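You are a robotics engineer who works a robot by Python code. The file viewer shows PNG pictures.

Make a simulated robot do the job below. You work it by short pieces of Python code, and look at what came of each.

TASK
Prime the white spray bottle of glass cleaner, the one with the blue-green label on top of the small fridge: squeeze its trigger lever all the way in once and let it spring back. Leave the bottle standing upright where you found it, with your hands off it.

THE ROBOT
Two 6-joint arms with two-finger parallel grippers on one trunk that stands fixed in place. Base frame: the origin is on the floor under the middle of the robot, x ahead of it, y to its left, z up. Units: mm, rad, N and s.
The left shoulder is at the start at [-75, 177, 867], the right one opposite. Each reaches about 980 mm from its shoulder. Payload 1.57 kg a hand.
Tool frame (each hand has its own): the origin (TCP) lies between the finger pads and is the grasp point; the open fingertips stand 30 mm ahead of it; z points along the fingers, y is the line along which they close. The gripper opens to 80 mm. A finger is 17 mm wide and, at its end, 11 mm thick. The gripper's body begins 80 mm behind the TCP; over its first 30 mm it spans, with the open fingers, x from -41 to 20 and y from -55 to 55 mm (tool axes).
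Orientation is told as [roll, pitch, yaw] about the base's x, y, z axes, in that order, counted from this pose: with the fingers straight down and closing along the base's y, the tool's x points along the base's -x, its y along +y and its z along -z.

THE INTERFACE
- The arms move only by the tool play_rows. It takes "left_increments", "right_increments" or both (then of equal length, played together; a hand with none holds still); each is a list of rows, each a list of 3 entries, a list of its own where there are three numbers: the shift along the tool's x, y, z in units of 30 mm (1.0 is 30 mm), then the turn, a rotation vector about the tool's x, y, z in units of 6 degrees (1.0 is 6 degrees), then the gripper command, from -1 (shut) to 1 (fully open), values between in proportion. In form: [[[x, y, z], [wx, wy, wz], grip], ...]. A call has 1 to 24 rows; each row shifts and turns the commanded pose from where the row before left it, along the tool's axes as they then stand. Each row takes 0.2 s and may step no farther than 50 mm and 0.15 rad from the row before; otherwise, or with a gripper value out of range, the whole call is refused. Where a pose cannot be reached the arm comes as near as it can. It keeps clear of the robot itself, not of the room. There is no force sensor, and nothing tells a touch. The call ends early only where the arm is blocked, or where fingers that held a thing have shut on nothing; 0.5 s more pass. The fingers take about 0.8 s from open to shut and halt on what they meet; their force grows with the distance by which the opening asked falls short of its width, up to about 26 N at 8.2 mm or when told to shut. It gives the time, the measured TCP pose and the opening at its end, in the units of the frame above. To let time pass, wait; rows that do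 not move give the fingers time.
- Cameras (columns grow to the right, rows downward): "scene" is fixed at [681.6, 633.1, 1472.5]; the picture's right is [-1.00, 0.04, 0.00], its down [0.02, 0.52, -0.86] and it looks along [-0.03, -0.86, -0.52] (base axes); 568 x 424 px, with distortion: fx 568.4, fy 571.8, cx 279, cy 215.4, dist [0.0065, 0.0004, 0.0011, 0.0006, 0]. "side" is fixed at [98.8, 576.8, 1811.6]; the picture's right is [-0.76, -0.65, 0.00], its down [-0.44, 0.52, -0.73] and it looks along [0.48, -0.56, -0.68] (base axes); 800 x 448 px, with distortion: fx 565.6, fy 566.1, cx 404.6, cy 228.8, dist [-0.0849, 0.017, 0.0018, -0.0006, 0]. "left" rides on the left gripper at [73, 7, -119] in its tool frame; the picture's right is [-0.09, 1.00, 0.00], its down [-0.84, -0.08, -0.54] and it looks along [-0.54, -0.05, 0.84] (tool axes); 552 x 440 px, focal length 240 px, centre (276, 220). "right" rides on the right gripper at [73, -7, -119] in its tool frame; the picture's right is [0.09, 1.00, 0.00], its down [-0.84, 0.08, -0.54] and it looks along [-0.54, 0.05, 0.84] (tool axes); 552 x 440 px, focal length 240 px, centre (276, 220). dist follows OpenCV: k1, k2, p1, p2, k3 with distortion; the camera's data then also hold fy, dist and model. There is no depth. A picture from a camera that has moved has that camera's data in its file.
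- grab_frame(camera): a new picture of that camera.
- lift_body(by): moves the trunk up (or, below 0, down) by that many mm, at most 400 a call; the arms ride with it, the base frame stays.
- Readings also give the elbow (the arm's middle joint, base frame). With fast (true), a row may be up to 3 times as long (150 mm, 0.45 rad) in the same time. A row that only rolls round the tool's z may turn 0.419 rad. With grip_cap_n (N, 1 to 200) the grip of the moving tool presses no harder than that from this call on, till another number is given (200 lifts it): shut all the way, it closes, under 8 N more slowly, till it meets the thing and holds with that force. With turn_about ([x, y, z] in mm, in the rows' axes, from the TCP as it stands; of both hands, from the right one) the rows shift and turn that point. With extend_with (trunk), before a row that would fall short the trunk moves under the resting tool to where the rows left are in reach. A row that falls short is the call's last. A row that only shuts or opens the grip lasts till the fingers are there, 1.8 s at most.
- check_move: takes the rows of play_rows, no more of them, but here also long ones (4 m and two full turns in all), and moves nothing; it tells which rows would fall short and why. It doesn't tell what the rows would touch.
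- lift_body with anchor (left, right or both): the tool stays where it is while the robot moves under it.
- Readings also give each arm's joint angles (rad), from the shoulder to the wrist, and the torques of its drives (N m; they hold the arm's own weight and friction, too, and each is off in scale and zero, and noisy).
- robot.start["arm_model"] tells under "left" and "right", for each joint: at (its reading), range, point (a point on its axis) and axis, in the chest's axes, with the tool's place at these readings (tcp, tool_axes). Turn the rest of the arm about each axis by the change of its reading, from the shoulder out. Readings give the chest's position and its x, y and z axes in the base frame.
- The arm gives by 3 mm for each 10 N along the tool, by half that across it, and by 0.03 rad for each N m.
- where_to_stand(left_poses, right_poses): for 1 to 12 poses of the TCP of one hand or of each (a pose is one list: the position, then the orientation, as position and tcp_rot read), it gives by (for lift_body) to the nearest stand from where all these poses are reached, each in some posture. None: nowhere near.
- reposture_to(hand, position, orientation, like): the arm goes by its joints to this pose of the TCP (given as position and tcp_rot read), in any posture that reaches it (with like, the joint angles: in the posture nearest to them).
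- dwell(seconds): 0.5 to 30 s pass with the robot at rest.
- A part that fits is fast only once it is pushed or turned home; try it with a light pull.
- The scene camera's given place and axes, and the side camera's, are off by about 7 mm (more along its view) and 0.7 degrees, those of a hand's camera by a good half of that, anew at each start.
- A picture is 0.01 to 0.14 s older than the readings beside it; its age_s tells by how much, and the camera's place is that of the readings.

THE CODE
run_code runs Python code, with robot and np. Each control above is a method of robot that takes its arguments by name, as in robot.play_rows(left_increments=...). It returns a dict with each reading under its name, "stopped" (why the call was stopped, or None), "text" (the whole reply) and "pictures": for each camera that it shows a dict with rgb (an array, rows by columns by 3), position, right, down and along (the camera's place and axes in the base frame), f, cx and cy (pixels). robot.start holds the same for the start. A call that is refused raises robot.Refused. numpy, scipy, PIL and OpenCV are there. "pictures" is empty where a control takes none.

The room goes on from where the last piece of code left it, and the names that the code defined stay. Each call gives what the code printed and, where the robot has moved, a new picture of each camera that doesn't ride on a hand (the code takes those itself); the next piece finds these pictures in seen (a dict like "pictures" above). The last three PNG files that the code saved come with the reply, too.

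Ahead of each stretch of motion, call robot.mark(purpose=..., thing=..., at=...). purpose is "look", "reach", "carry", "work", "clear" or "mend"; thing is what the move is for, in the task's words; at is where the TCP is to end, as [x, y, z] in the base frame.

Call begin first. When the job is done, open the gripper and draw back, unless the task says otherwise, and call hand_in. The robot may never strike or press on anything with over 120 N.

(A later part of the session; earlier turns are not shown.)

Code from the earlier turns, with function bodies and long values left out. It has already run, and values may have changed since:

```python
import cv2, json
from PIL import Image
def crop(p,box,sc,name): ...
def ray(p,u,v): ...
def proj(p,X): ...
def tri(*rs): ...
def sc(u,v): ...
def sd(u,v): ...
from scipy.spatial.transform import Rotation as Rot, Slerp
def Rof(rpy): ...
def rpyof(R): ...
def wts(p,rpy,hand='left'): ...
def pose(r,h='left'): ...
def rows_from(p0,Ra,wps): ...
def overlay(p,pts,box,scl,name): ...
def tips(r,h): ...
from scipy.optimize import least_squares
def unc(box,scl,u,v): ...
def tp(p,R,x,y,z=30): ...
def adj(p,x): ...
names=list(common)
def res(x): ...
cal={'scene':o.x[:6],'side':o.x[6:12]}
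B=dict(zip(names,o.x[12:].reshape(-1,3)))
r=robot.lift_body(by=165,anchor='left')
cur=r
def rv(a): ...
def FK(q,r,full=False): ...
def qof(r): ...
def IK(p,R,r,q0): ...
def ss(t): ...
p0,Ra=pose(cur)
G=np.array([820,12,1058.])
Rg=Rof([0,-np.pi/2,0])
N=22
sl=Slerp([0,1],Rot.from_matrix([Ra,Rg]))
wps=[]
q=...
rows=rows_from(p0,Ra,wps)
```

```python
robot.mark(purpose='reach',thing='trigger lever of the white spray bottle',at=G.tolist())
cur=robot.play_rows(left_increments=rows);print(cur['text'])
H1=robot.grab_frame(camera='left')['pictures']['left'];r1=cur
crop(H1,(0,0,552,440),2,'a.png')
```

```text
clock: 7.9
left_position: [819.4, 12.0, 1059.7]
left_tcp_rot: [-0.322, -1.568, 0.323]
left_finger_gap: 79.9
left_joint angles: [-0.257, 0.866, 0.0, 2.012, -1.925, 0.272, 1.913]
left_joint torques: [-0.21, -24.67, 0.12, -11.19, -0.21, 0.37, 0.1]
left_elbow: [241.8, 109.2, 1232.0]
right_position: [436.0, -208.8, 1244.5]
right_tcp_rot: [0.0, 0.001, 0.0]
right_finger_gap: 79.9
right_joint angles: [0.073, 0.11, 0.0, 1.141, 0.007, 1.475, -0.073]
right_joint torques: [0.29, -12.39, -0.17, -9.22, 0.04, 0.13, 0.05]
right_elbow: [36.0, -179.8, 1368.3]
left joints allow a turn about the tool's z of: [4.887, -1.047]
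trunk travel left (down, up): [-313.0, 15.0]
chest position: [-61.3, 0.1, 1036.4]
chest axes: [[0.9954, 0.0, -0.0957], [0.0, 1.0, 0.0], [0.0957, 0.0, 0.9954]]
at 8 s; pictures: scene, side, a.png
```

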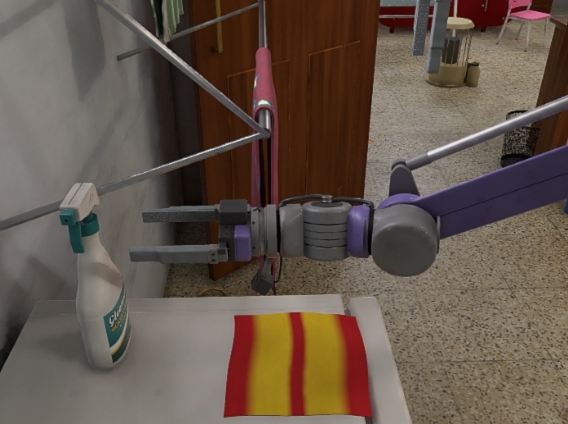

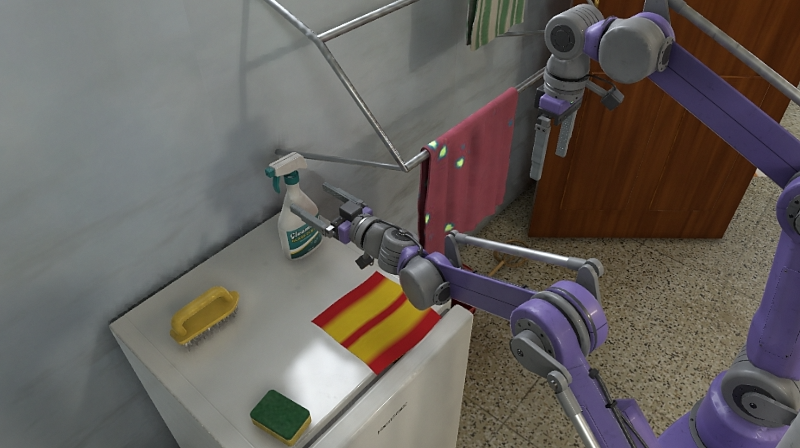

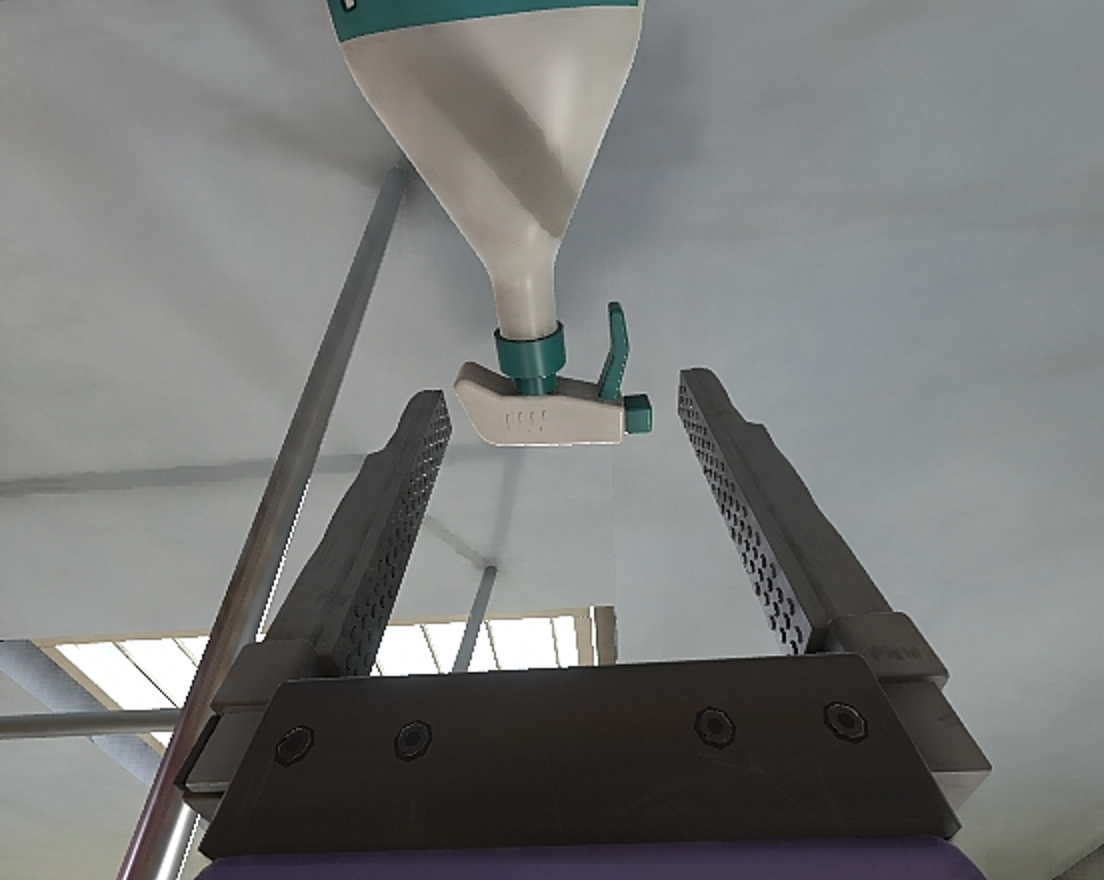

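```python
S1=dict(seen)
T=tips(cur,'left')
overlay(H1,T+[B[n] for n in names[:6]],(190,120,380,240),6,'a.png')
overlay(adj(S1['scene'],cal['scene']),T,(50,170,200,280),7,'b.png')
overlay(adj(S1['side'],cal['side']),T,(255,140,365,240),8,'c.png')
```

```text
at 8 s; pictures: a.png, b.png, c.png
```

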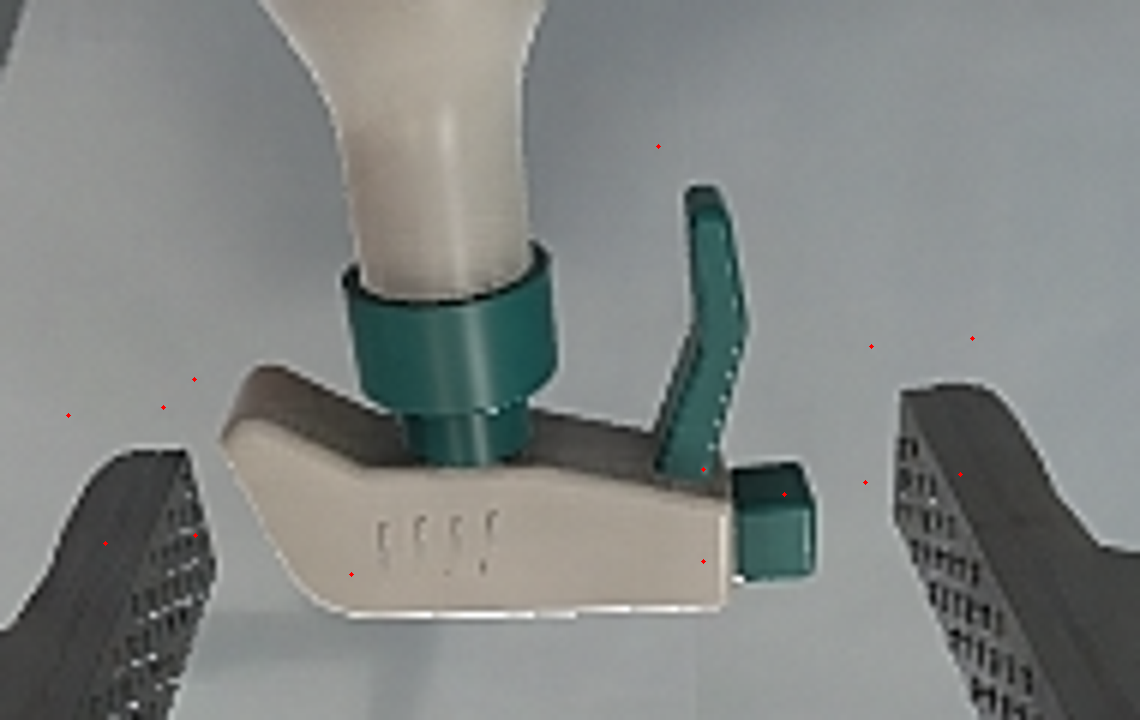

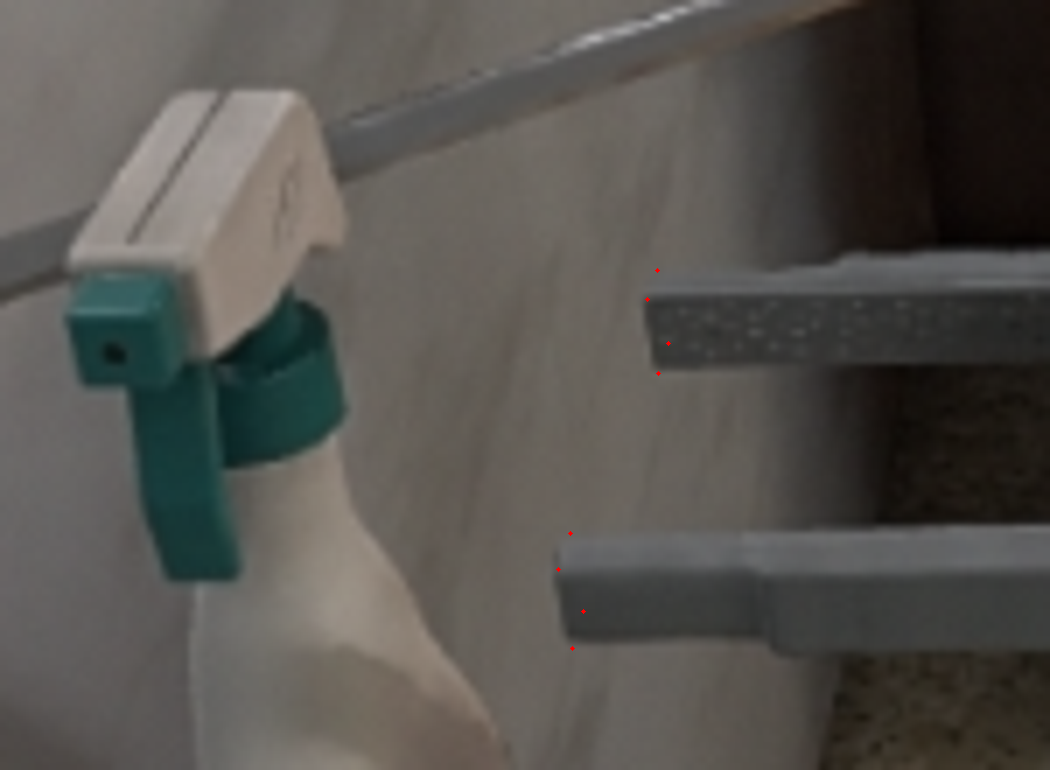

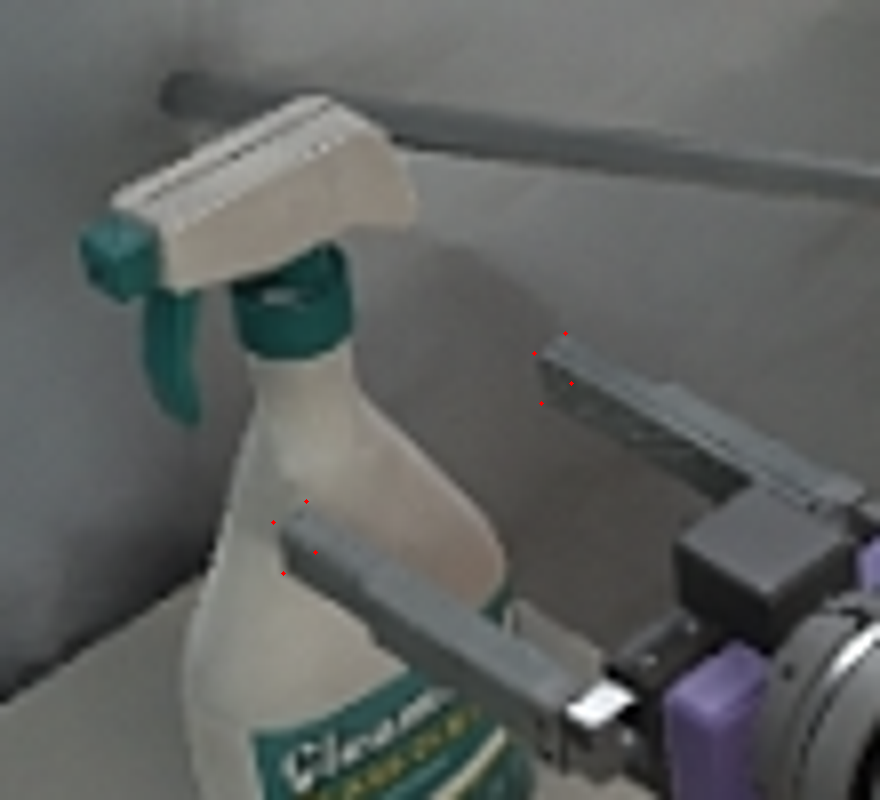

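```python
p1,R1=pose(r1)
hb=(190,120)
kn=[(tp(p1,R1,8,40),unc(hb,6,902,391)),(tp(p1,R1,-8,40),unc(hb,6,895,520)),(tp(p1,R1,8,-40),unc(hb,6,187,450)),(tp(p1,R1,-8,-40),unc(hb,6,216,570)),
(B['trigtip'],unc(hb,6,712,198)),(B['frontlow'],unc(hb,6,728,502)),(B['rearcorner'],unc(hb,6,224,434)),(B['nozzle'],unc(hb,6,810,522)),(B['labelTL'],np.array([319,3.]))]
def adjh(p,r,x):
    R=pose(r)[1];return adj(p,np.r_[R@x[:3],R@x[3:]])
def res(x):
    c=adjh(H1,r1,x)
    return np.concatenate([x[:3]/.008,x[3:]/4]+[(proj(c,X)[0]-uv)/(.7 if i<4 else 2) for i,(X,uv) in enumerate(kn)])
o=least_squares(res,np.zeros(6),x_scale='jac');print(o.x,o.fun);cal['left']=o.x
def rect(c,x0,name,y=(-60,80),z=(1000,1130),k=7):
    ys=y[1]-np.arange((y[1]-y[0])*k)/k;zs=z[1]-np.arange((z[1]-z[0])*k)/k
    Y,Z=np.meshgrid(ys,zs);X=np.stack([np.full(Y.shape,x0),Y,Z],-1).reshape(-1,3)
    cc=(X-c['position'])@np.array([c['right'],c['down'],c['along']]).T
    uv=(cc[:,:2]/cc[:,2:]*c['f']+[c['cx'],c['cy']]).reshape(*Y.shape,2).astype(np.float32)
    im=cv2.remap(c['rgb'],uv[...,0],uv[...,1],cv2.INTER_CUBIC);g=im.copy()
    for yy in range(y[0],y[1],10):
        u=int((y[1]-yy)*k);cv2.line(g,(u,0),(u,im.shape[0]),(255,255,0),1);cv2.putText(im,str(yy),(u+2,14),0,.45,(255,0,0),1)
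    for zz in range(z[0],z[1],10):
        v=int((z[1]-zz)*k);cv2.line(g,(0,v),(im.shape[1],v),(255,255,0),1);cv2.putText(im,str(zz),(2,v-2),0,.45,(255,0,0),1)
    Image.fromarray(cv2.addWeighted(im,.75,g,.25,0)).save(name)
rect(adjh(H1,r1,cal['left']),921,'a.png')
```

```text
[ 0.008  0.011 -0.001  2.209 -1.722  2.609] [ 0.972  1.353 -0.113  0.552 -0.43   0.652  0.091  0.641  0.09   0.079
  0.582  0.003  0.463  0.115 -2.427 -1.458 -0.187  0.099 -0.672 -1.875
 -0.248  0.438 -0.944 -0.569]
at 8 s; pictures: a.png
```

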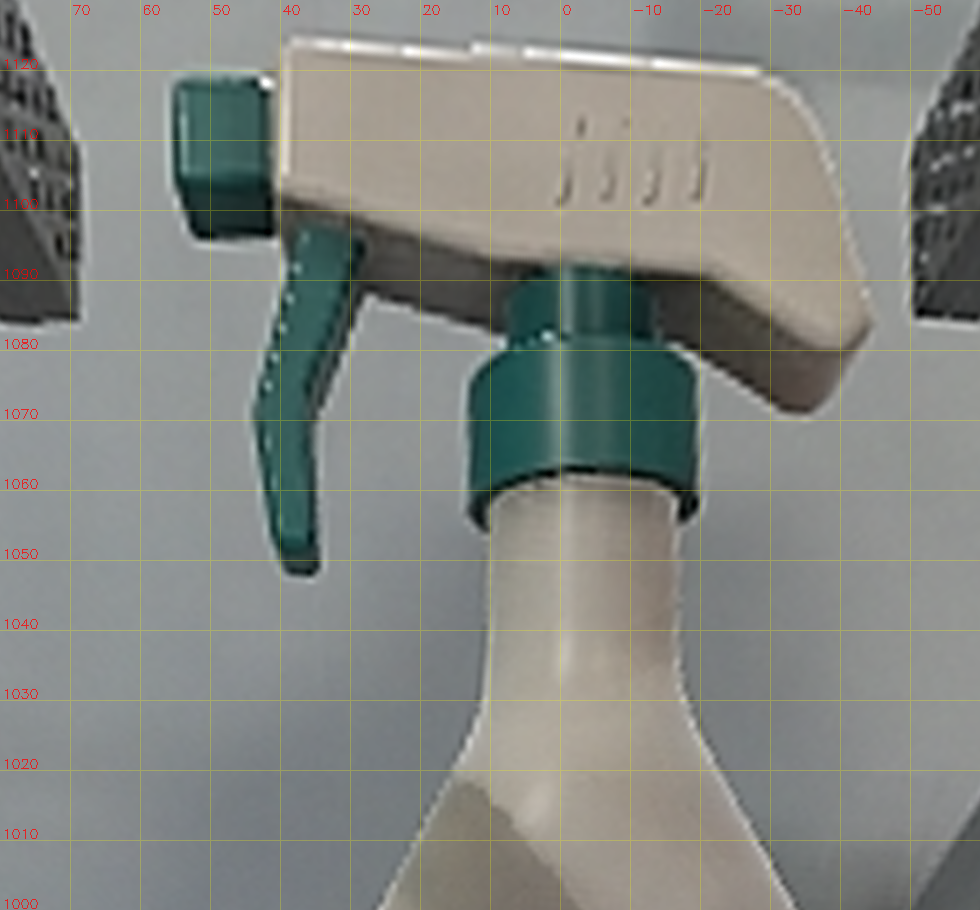

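```python
G2=np.array([909,10.5,1050.5])
N=9
wps=[(G+(G2-G)*np.array([ss(i/N),ss(i/N/.6),ss(i/N/.6)]),Rg,1) for i in range(1,N+1)]
rows=rows_from(G,Rg,wps)
t=robot.check_move(left_increments=rows+[[[0,-14/30,0],[0,0,0],1]])['text'];print(t)
if 'every row' in t:
    robot.mark(purpose='reach',thing='trigger lever of the white spray bottle',at=G2.tolist())
    cur=robot.play_rows(left_increments=rows);print(cur['text'])
    H2=robot.grab_frame(camera='left')['pictures']['left'];r2=cur
    crop(H2,(0,0,552,440),2,'a.png');rect(adjh(H2,r2,cal['left']),921,'b.png')
    crop(robot.grab_frame(camera='scene')['pictures']['scene'],(30,170,180,280),7,'c.png')
```

```text
every row is in reach
clock: 10.0
left_position: [910.1, 10.2, 1052.3]
left_tcp_rot: [-0.345, -1.567, 0.345]
left_finger_gap: 79.9
left_joint angles: [-0.227, 1.206, 0.0, 1.679, -1.963, 0.244, 1.953]
left_joint torques: [0.39, -29.11, 0.54, -11.68, -0.26, 0.32, 0.1]
left_elbow: [291.6, 104.1, 1123.9]
right_position: [436.0, -208.8, 1244.6]
right_tcp_rot: [0.0, 0.001, 0.0]
right_finger_gap: 79.9
right_joint angles: [0.073, 0.11, 0.0, 1.141, 0.007, 1.475, -0.073]
right_joint torques: [0.41, -12.36, 0.34, -9.53, 0.04, 0.06, 0.01]
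right_elbow: [36.0, -179.8, 1368.3]
left joints allow a turn about the tool's z of: [4.887, -1.047]
trunk travel left (down, up): [-313.0, 15.0]
chest position: [-61.3, 0.1, 1036.3]
chest axes: [[0.9954, 0.0, -0.0957], [0.0, 1.0, 0.0], [0.0957, 0.0, 0.9954]]
at 10 s; pictures: scene, side, a.png, b.png, c.png
```

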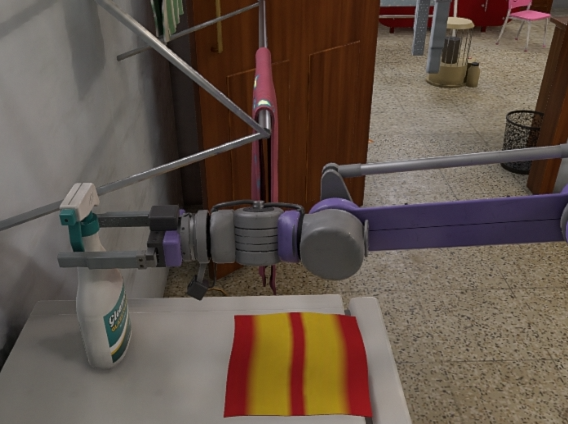

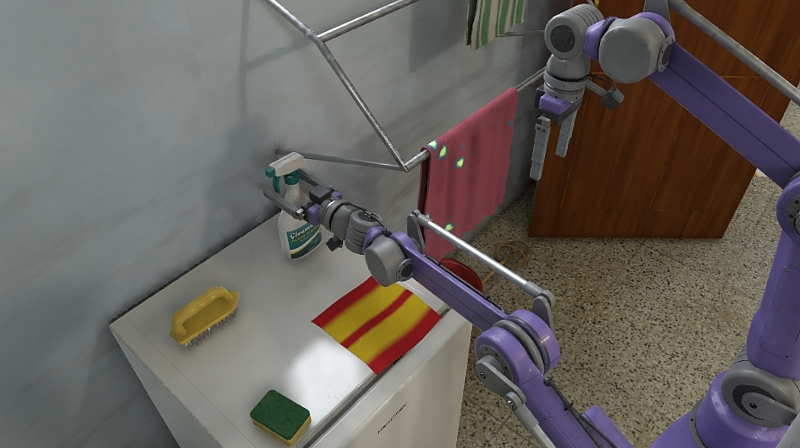

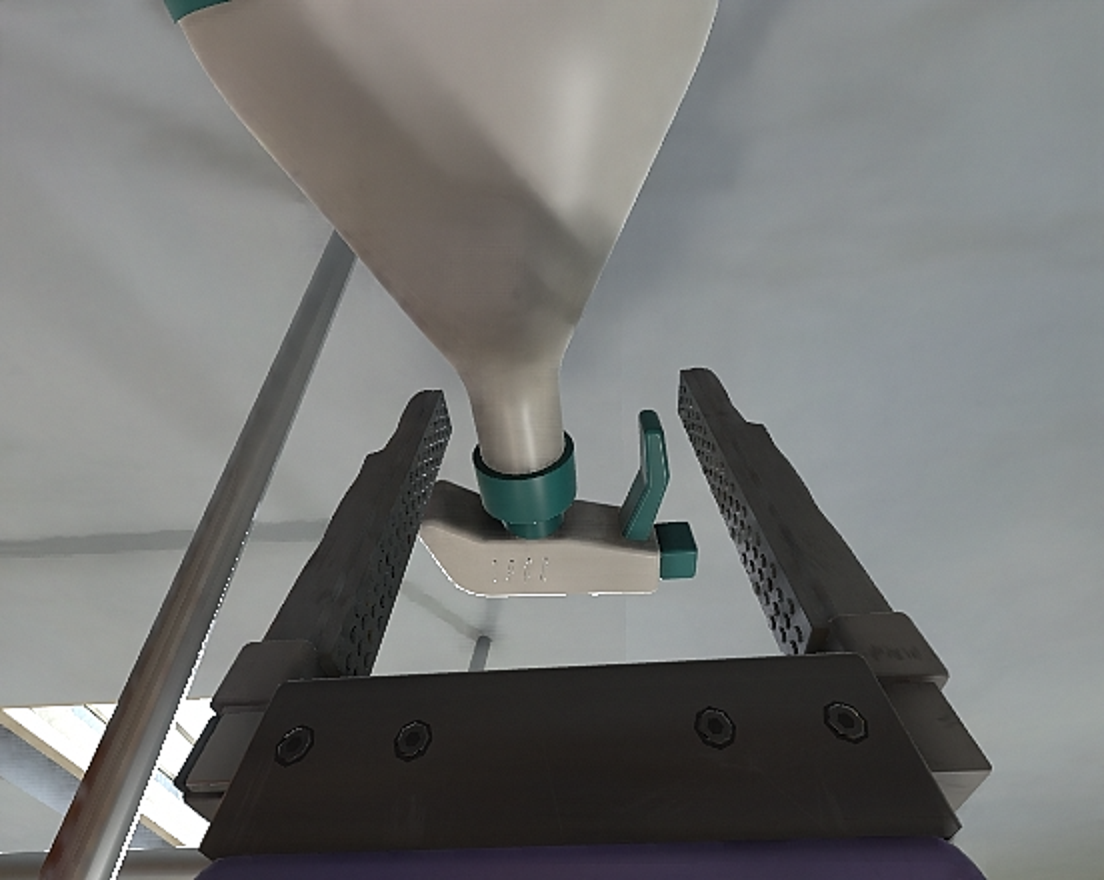

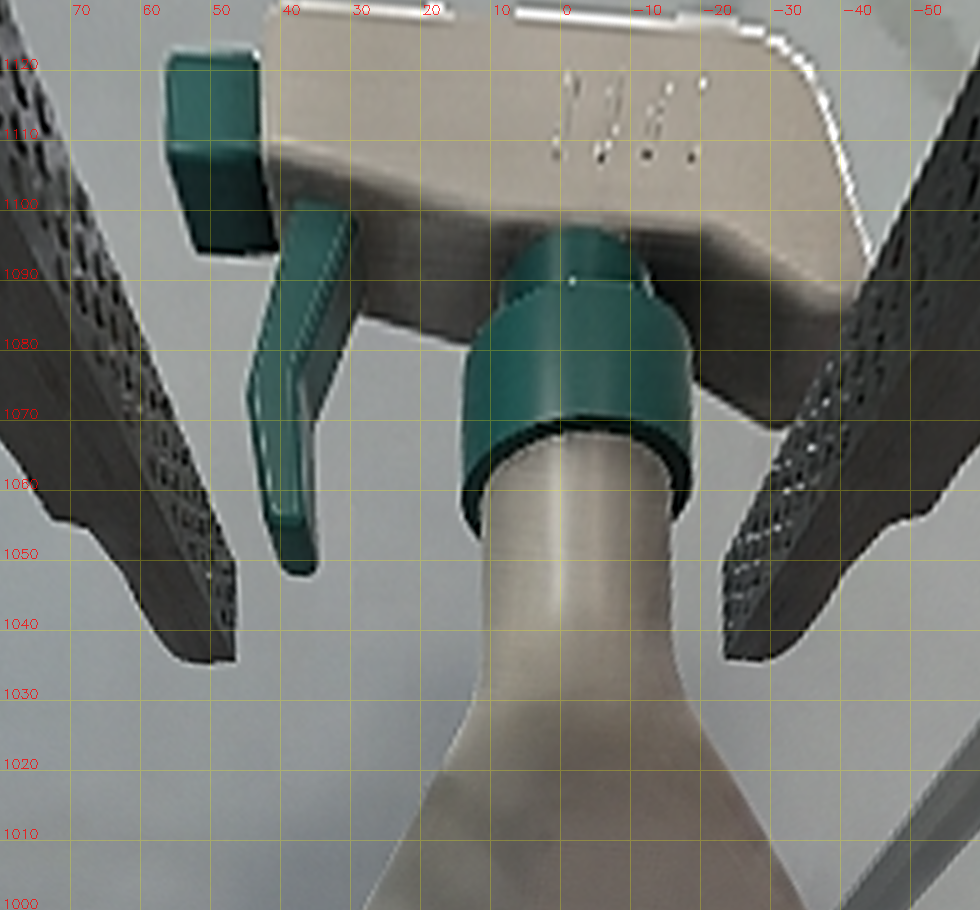

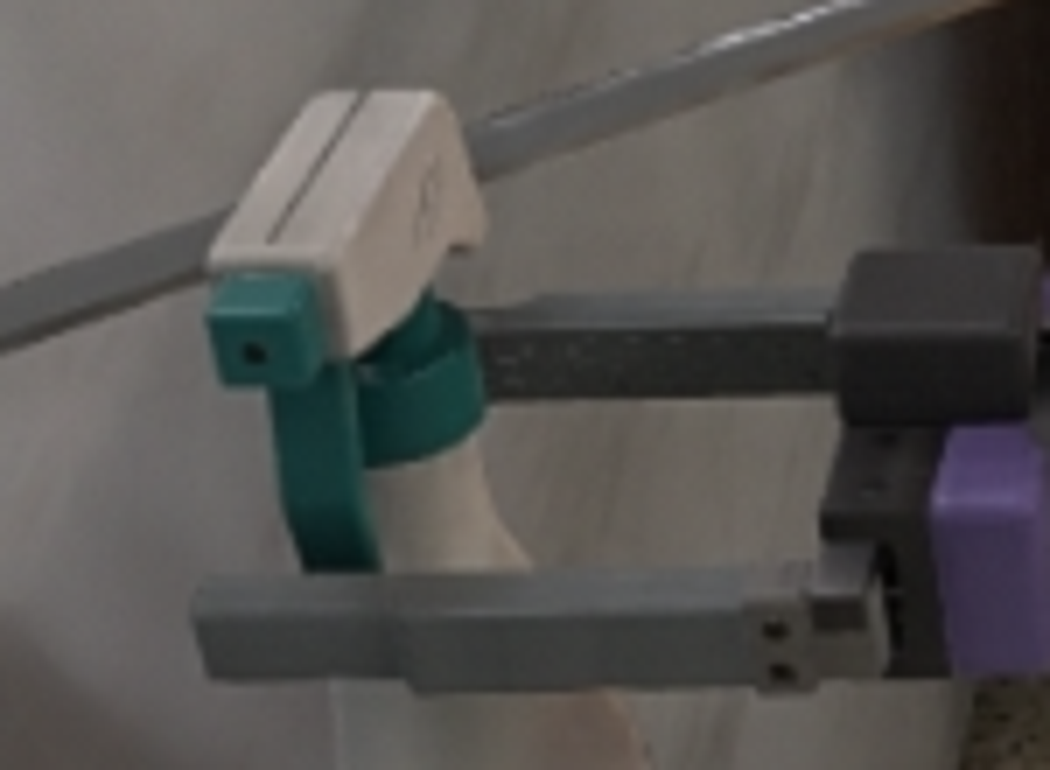

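```python
gcmd=lambda w: w/40-1
robot.mark(purpose='work',thing='trigger lever of the white spray bottle',at=[910,5.5,1052])
rows=[[[0,dy/30,0],[0,0,0],gcmd(w)] for w,dy in [(72,0),(65,0),(60,0),(56,0),(52,-1),(48,-1.7),(44,-1.8)]]
cur=robot.play_rows(left_increments=rows)
def look():
    print({k:cur[k] for k in('stopped','left_position','left_finger_gap','left_joint torques')})
    H=robot.grab_frame(camera='left')['pictures']['left']
    rect(adjh(H,cur,cal['left']),921,'a.png')
    a=robot.grab_frame(camera='scene')['pictures']['scene'];b=robot.grab_frame(camera='side')['pictures']['side']
    A=Image.fromarray(a['rgb']).crop((30,170,170,380)).resize((560,840),Image.BICUBIC);Bm=Image.fromarray(b['rgb']).crop((240,135,350,275)).resize((660,840),Image.BICUBIC)
    Image.fromarray(np.hstack([A,Bm])).save('b.png');return H
H3=look();r3=cur
```

```text
{'stopped': None, 'left_position': [910.1, 9.1, 1051.8], 'left_finger_gap': 48.3, 'left_joint torques': [-1.76, -27.61, -0.07, -12.62, -0.19, 0.21, -0.01]}
at 13 s; pictures: scene, side, a.png, b.png
```

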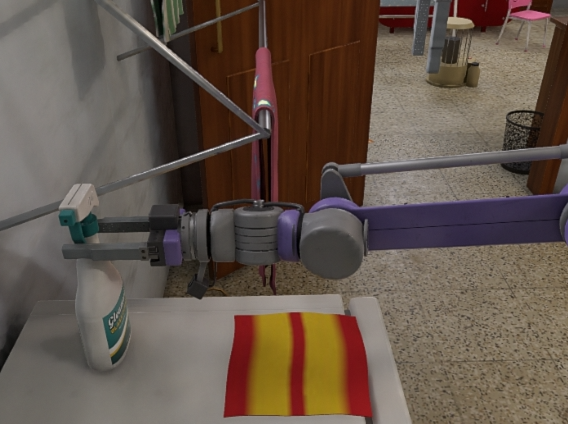

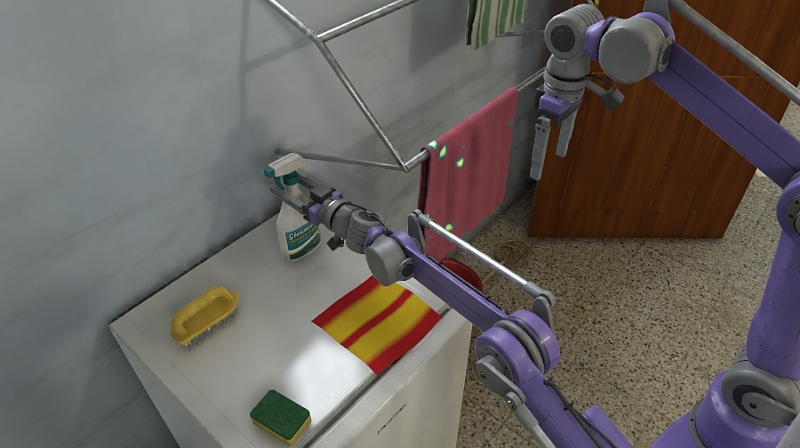

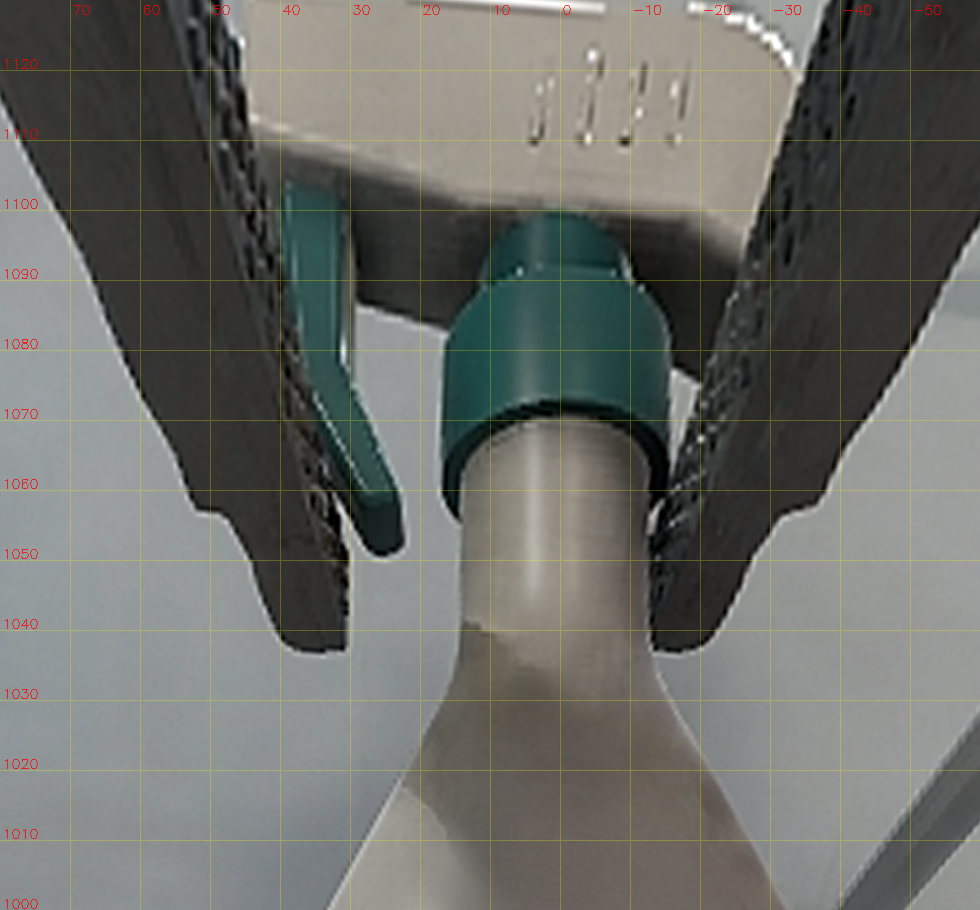

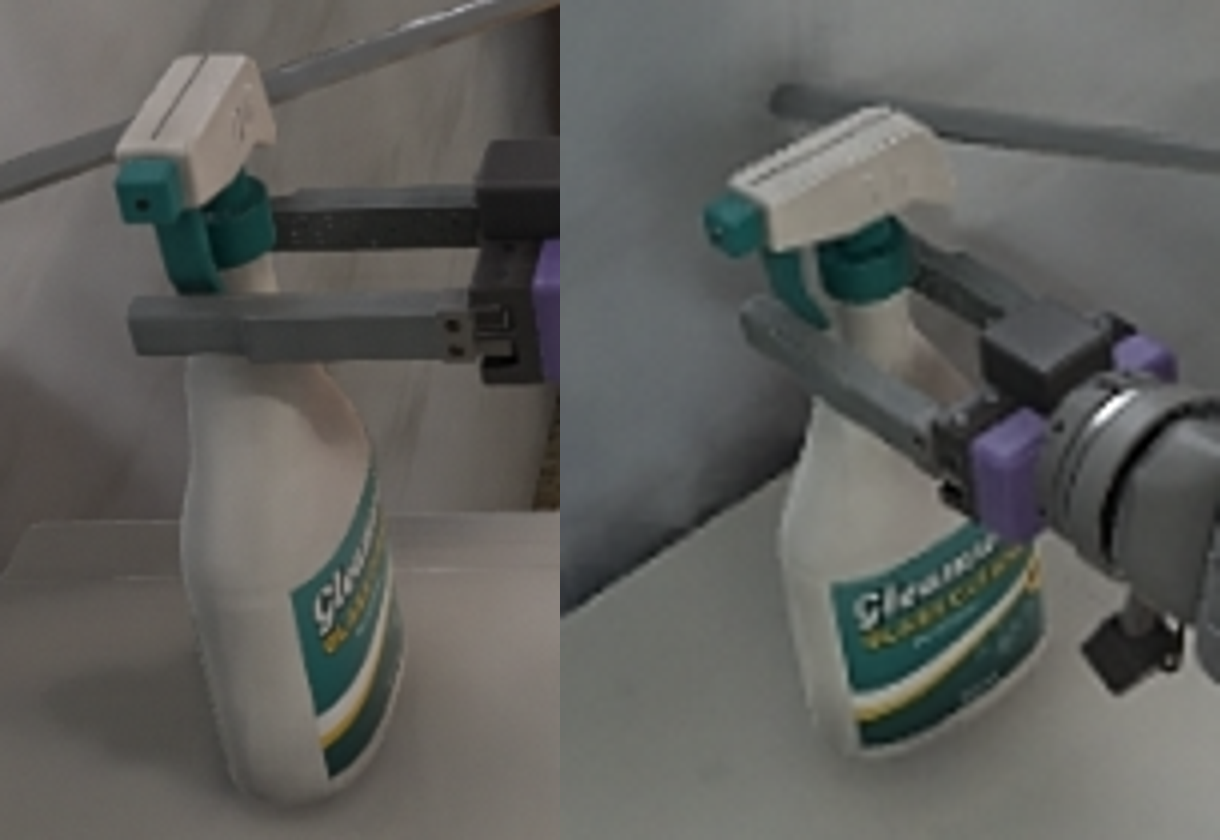

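```python
robot.mark(purpose='work',thing='trigger lever of the white spray bottle',at=[910,5,1052])
cur=robot.play_rows(left_increments=[[[0,dy/30,0],[0,0,0],gcmd(w)] for w,dy in [(40,-1.2)]])
print(cur['left_finger_gap'],cur['left_position'])
H4=robot.grab_frame(camera='left')['pictures']['left'];r4=cur
cur=robot.play_rows(left_increments=[[[0,dy/30,0],[0,0,0],gcmd(w)] for w,dy in [(36,-.8),(32,0),(26,0)]])
H5=look();r5=cur
rect(adjh(H4,r4,cal['left']),921,'c.png')
```

```text
48.2 [909.6, 5.7, 1050.6]
{'stopped': None, 'left_position': [911.1, 6.6, 1052.1], 'left_finger_gap': 48.4, 'left_joint torques': [-0.8, -28.41, 0.18, -12.08, -0.37, 0.09, 0.03]}
at 14 s; pictures: scene, side, a.png, b.png, c.png
```

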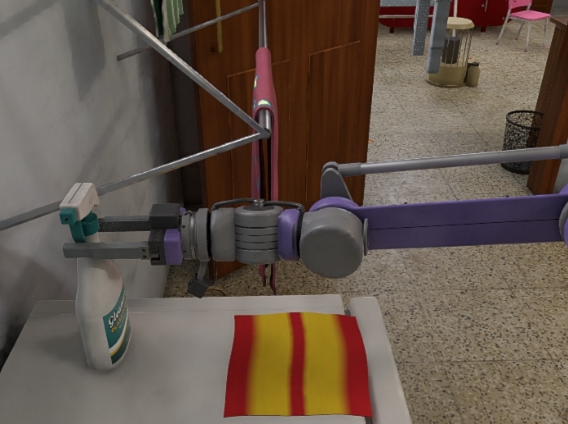

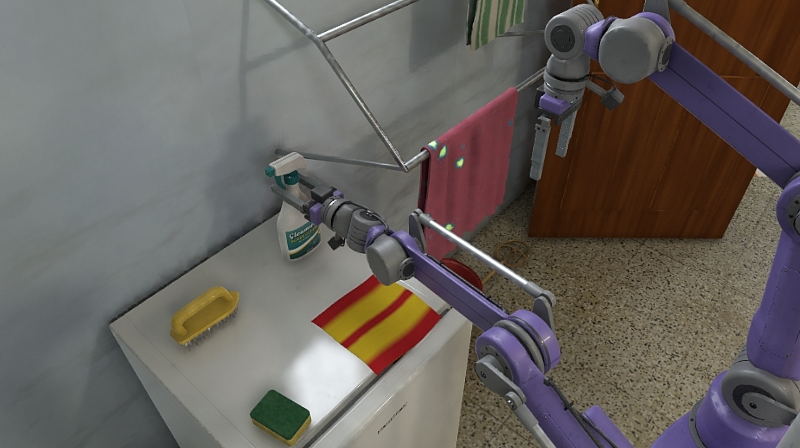

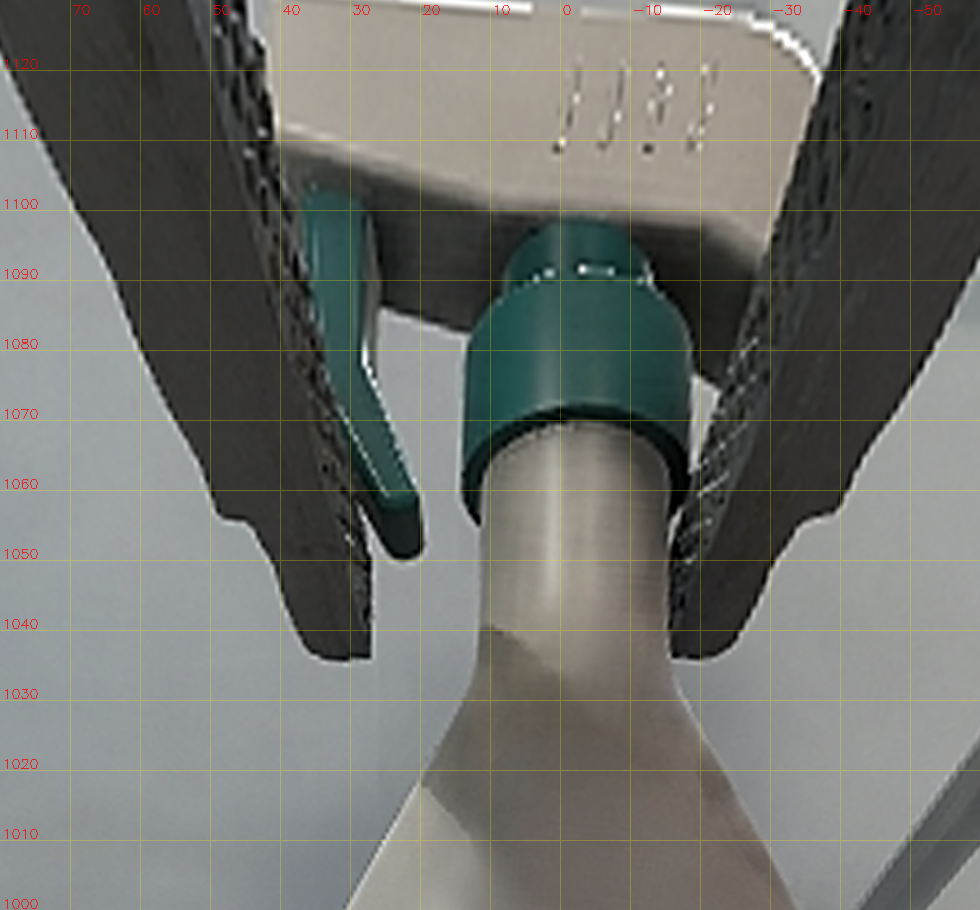

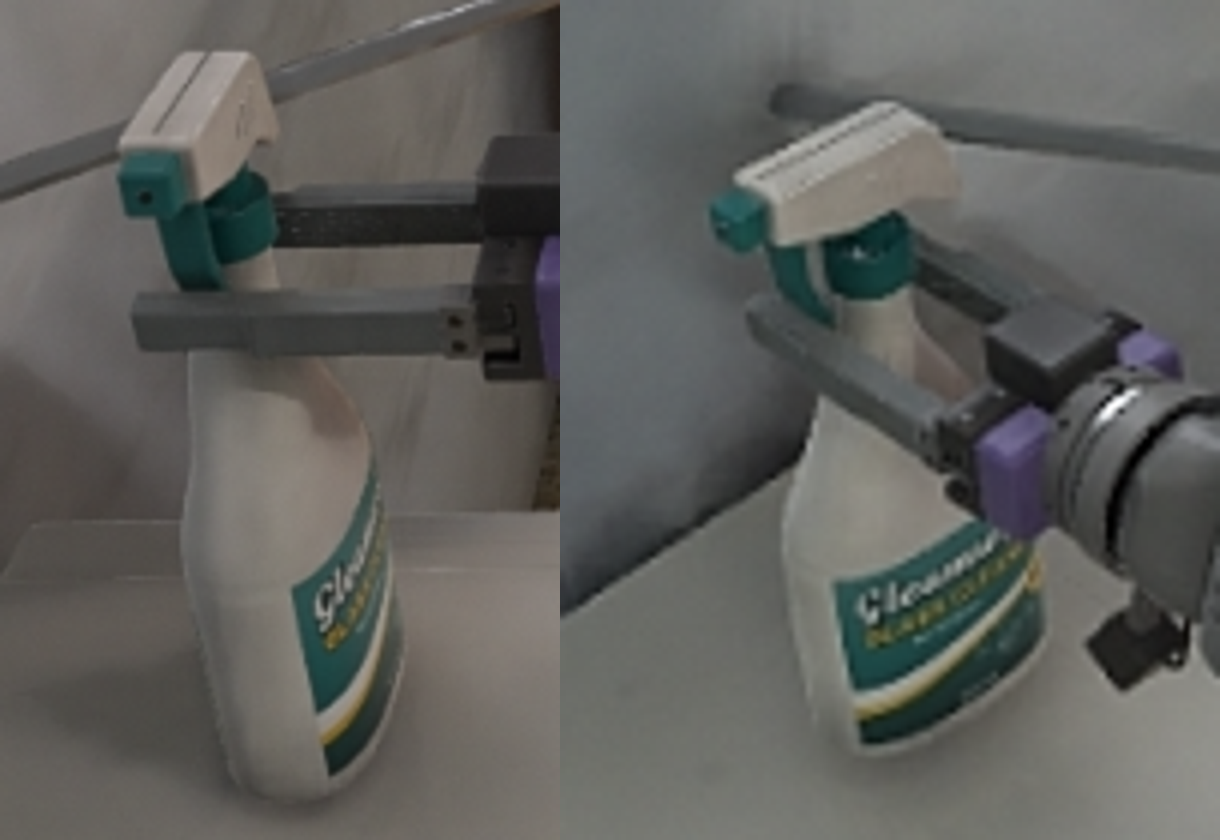

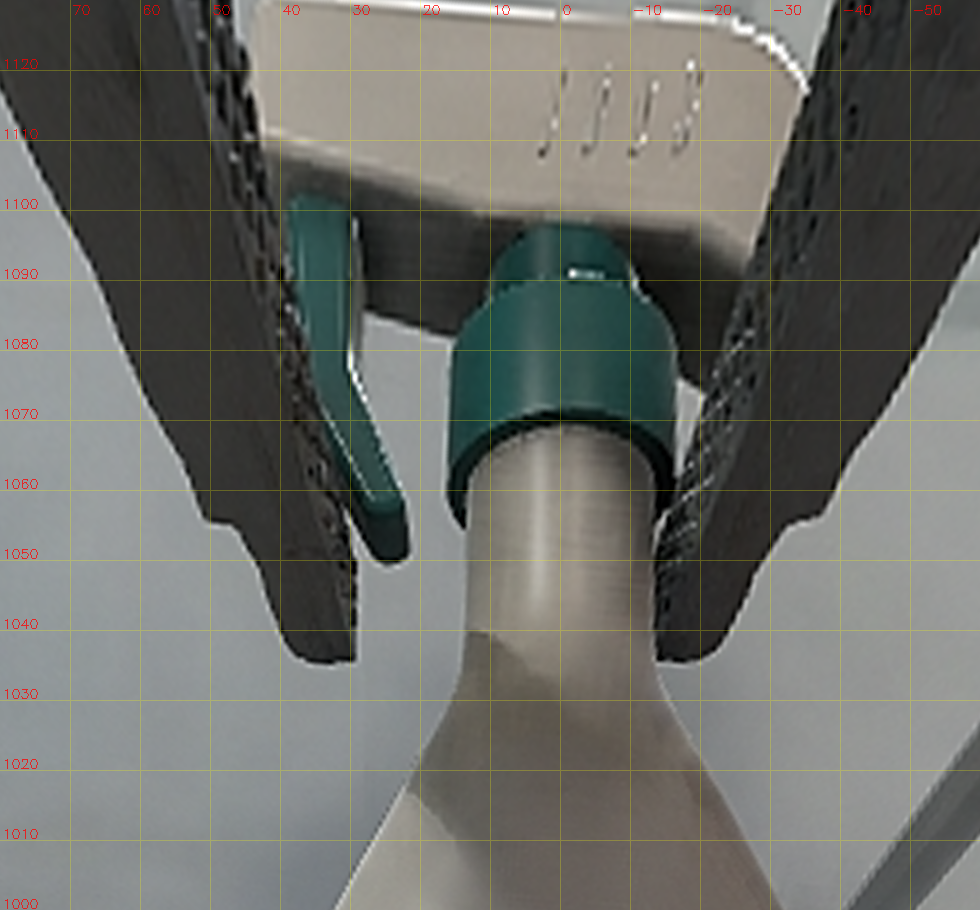

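```python
robot.mark(purpose='clear',thing='trigger lever of the white spray bottle',at=[910,15,1052])
cur=robot.play_rows(left_increments=[[[0,dy/30,0],[0,0,0],gcmd(w)] for w,dy in [(43,1.5),(48,2),(52,2),(56,2),(60,1.5),(65,1.2),(72,.8),(80,0)]])
H6=look();r6=cur
```

```text
{'stopped': None, 'left_position': [910.2, 15.8, 1052.4], 'left_finger_gap': 79.8, 'left_joint torques': [-0.1, -28.58, -0.08, -12.31, -0.32, 0.32, 0.04]}
at 16 s; pictures: scene, side, a.png, b.png
```

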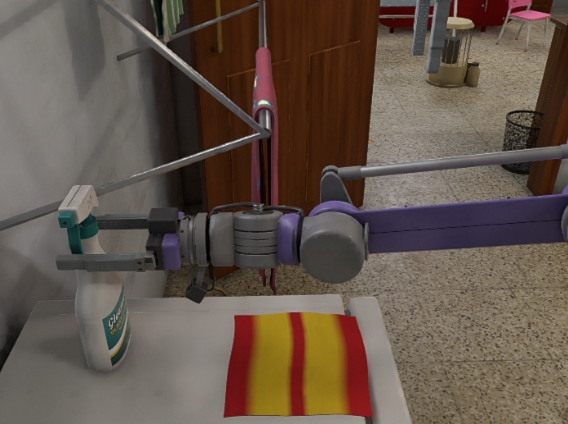

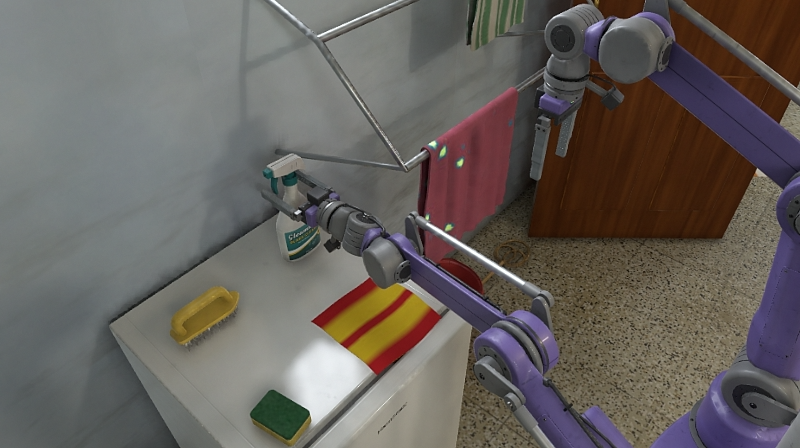

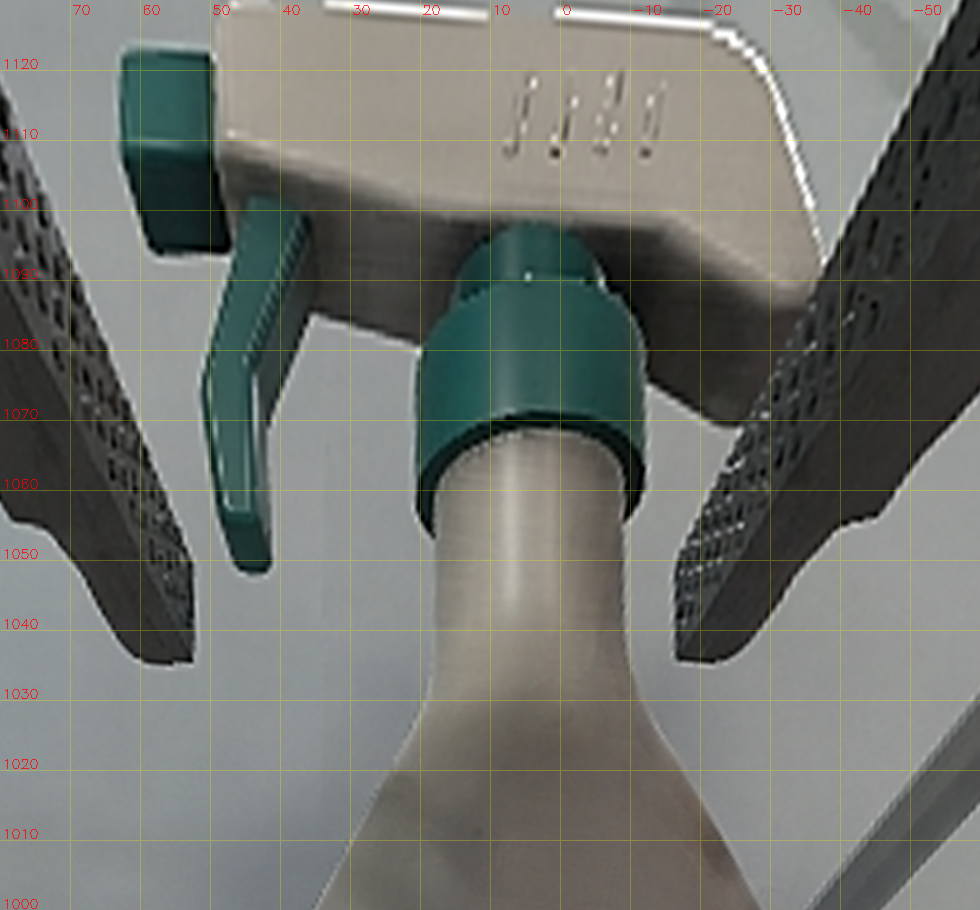

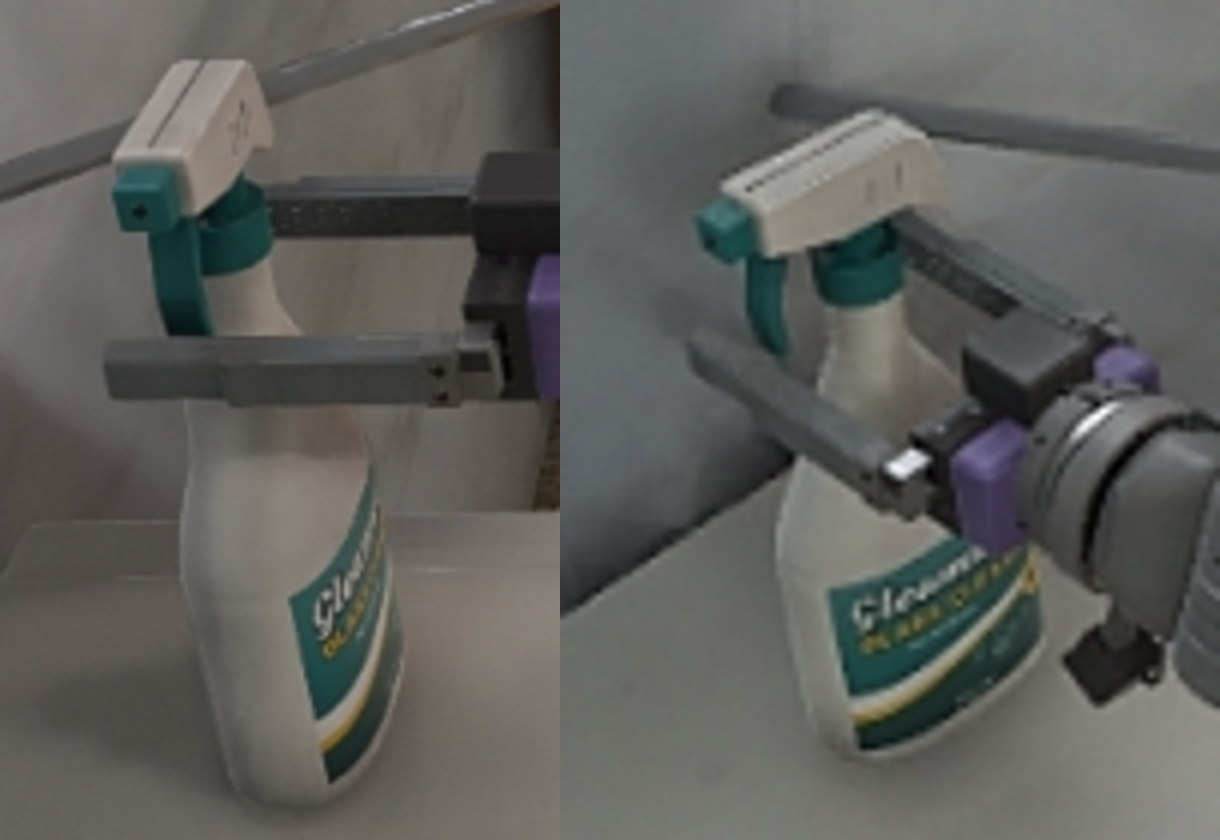

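```python
N=9;d=np.diff([150*ss(i/N) for i in range(N+1)])
rows=[[[0,0,float(-a/30)],[0,0,0],1] for a in d]
t=robot.check_move(left_increments=rows)['text'];print(t)
if 'every row' in t:
    robot.mark(purpose='clear',thing='white spray bottle of glass cleaner',at=[760,16,1052])
    cur=robot.play_rows(left_increments=rows)
    H7=look()
```

```text
every row is in reach
{'stopped': None, 'left_position': [759.0, 14.0, 1050.7], 'left_finger_gap': 79.8, 'left_joint torques': [-0.32, -22.06, -0.31, -10.21, -0.18, 0.38, 0.04]}
at 18 s; pictures: scene, side, a.png, b.png
```

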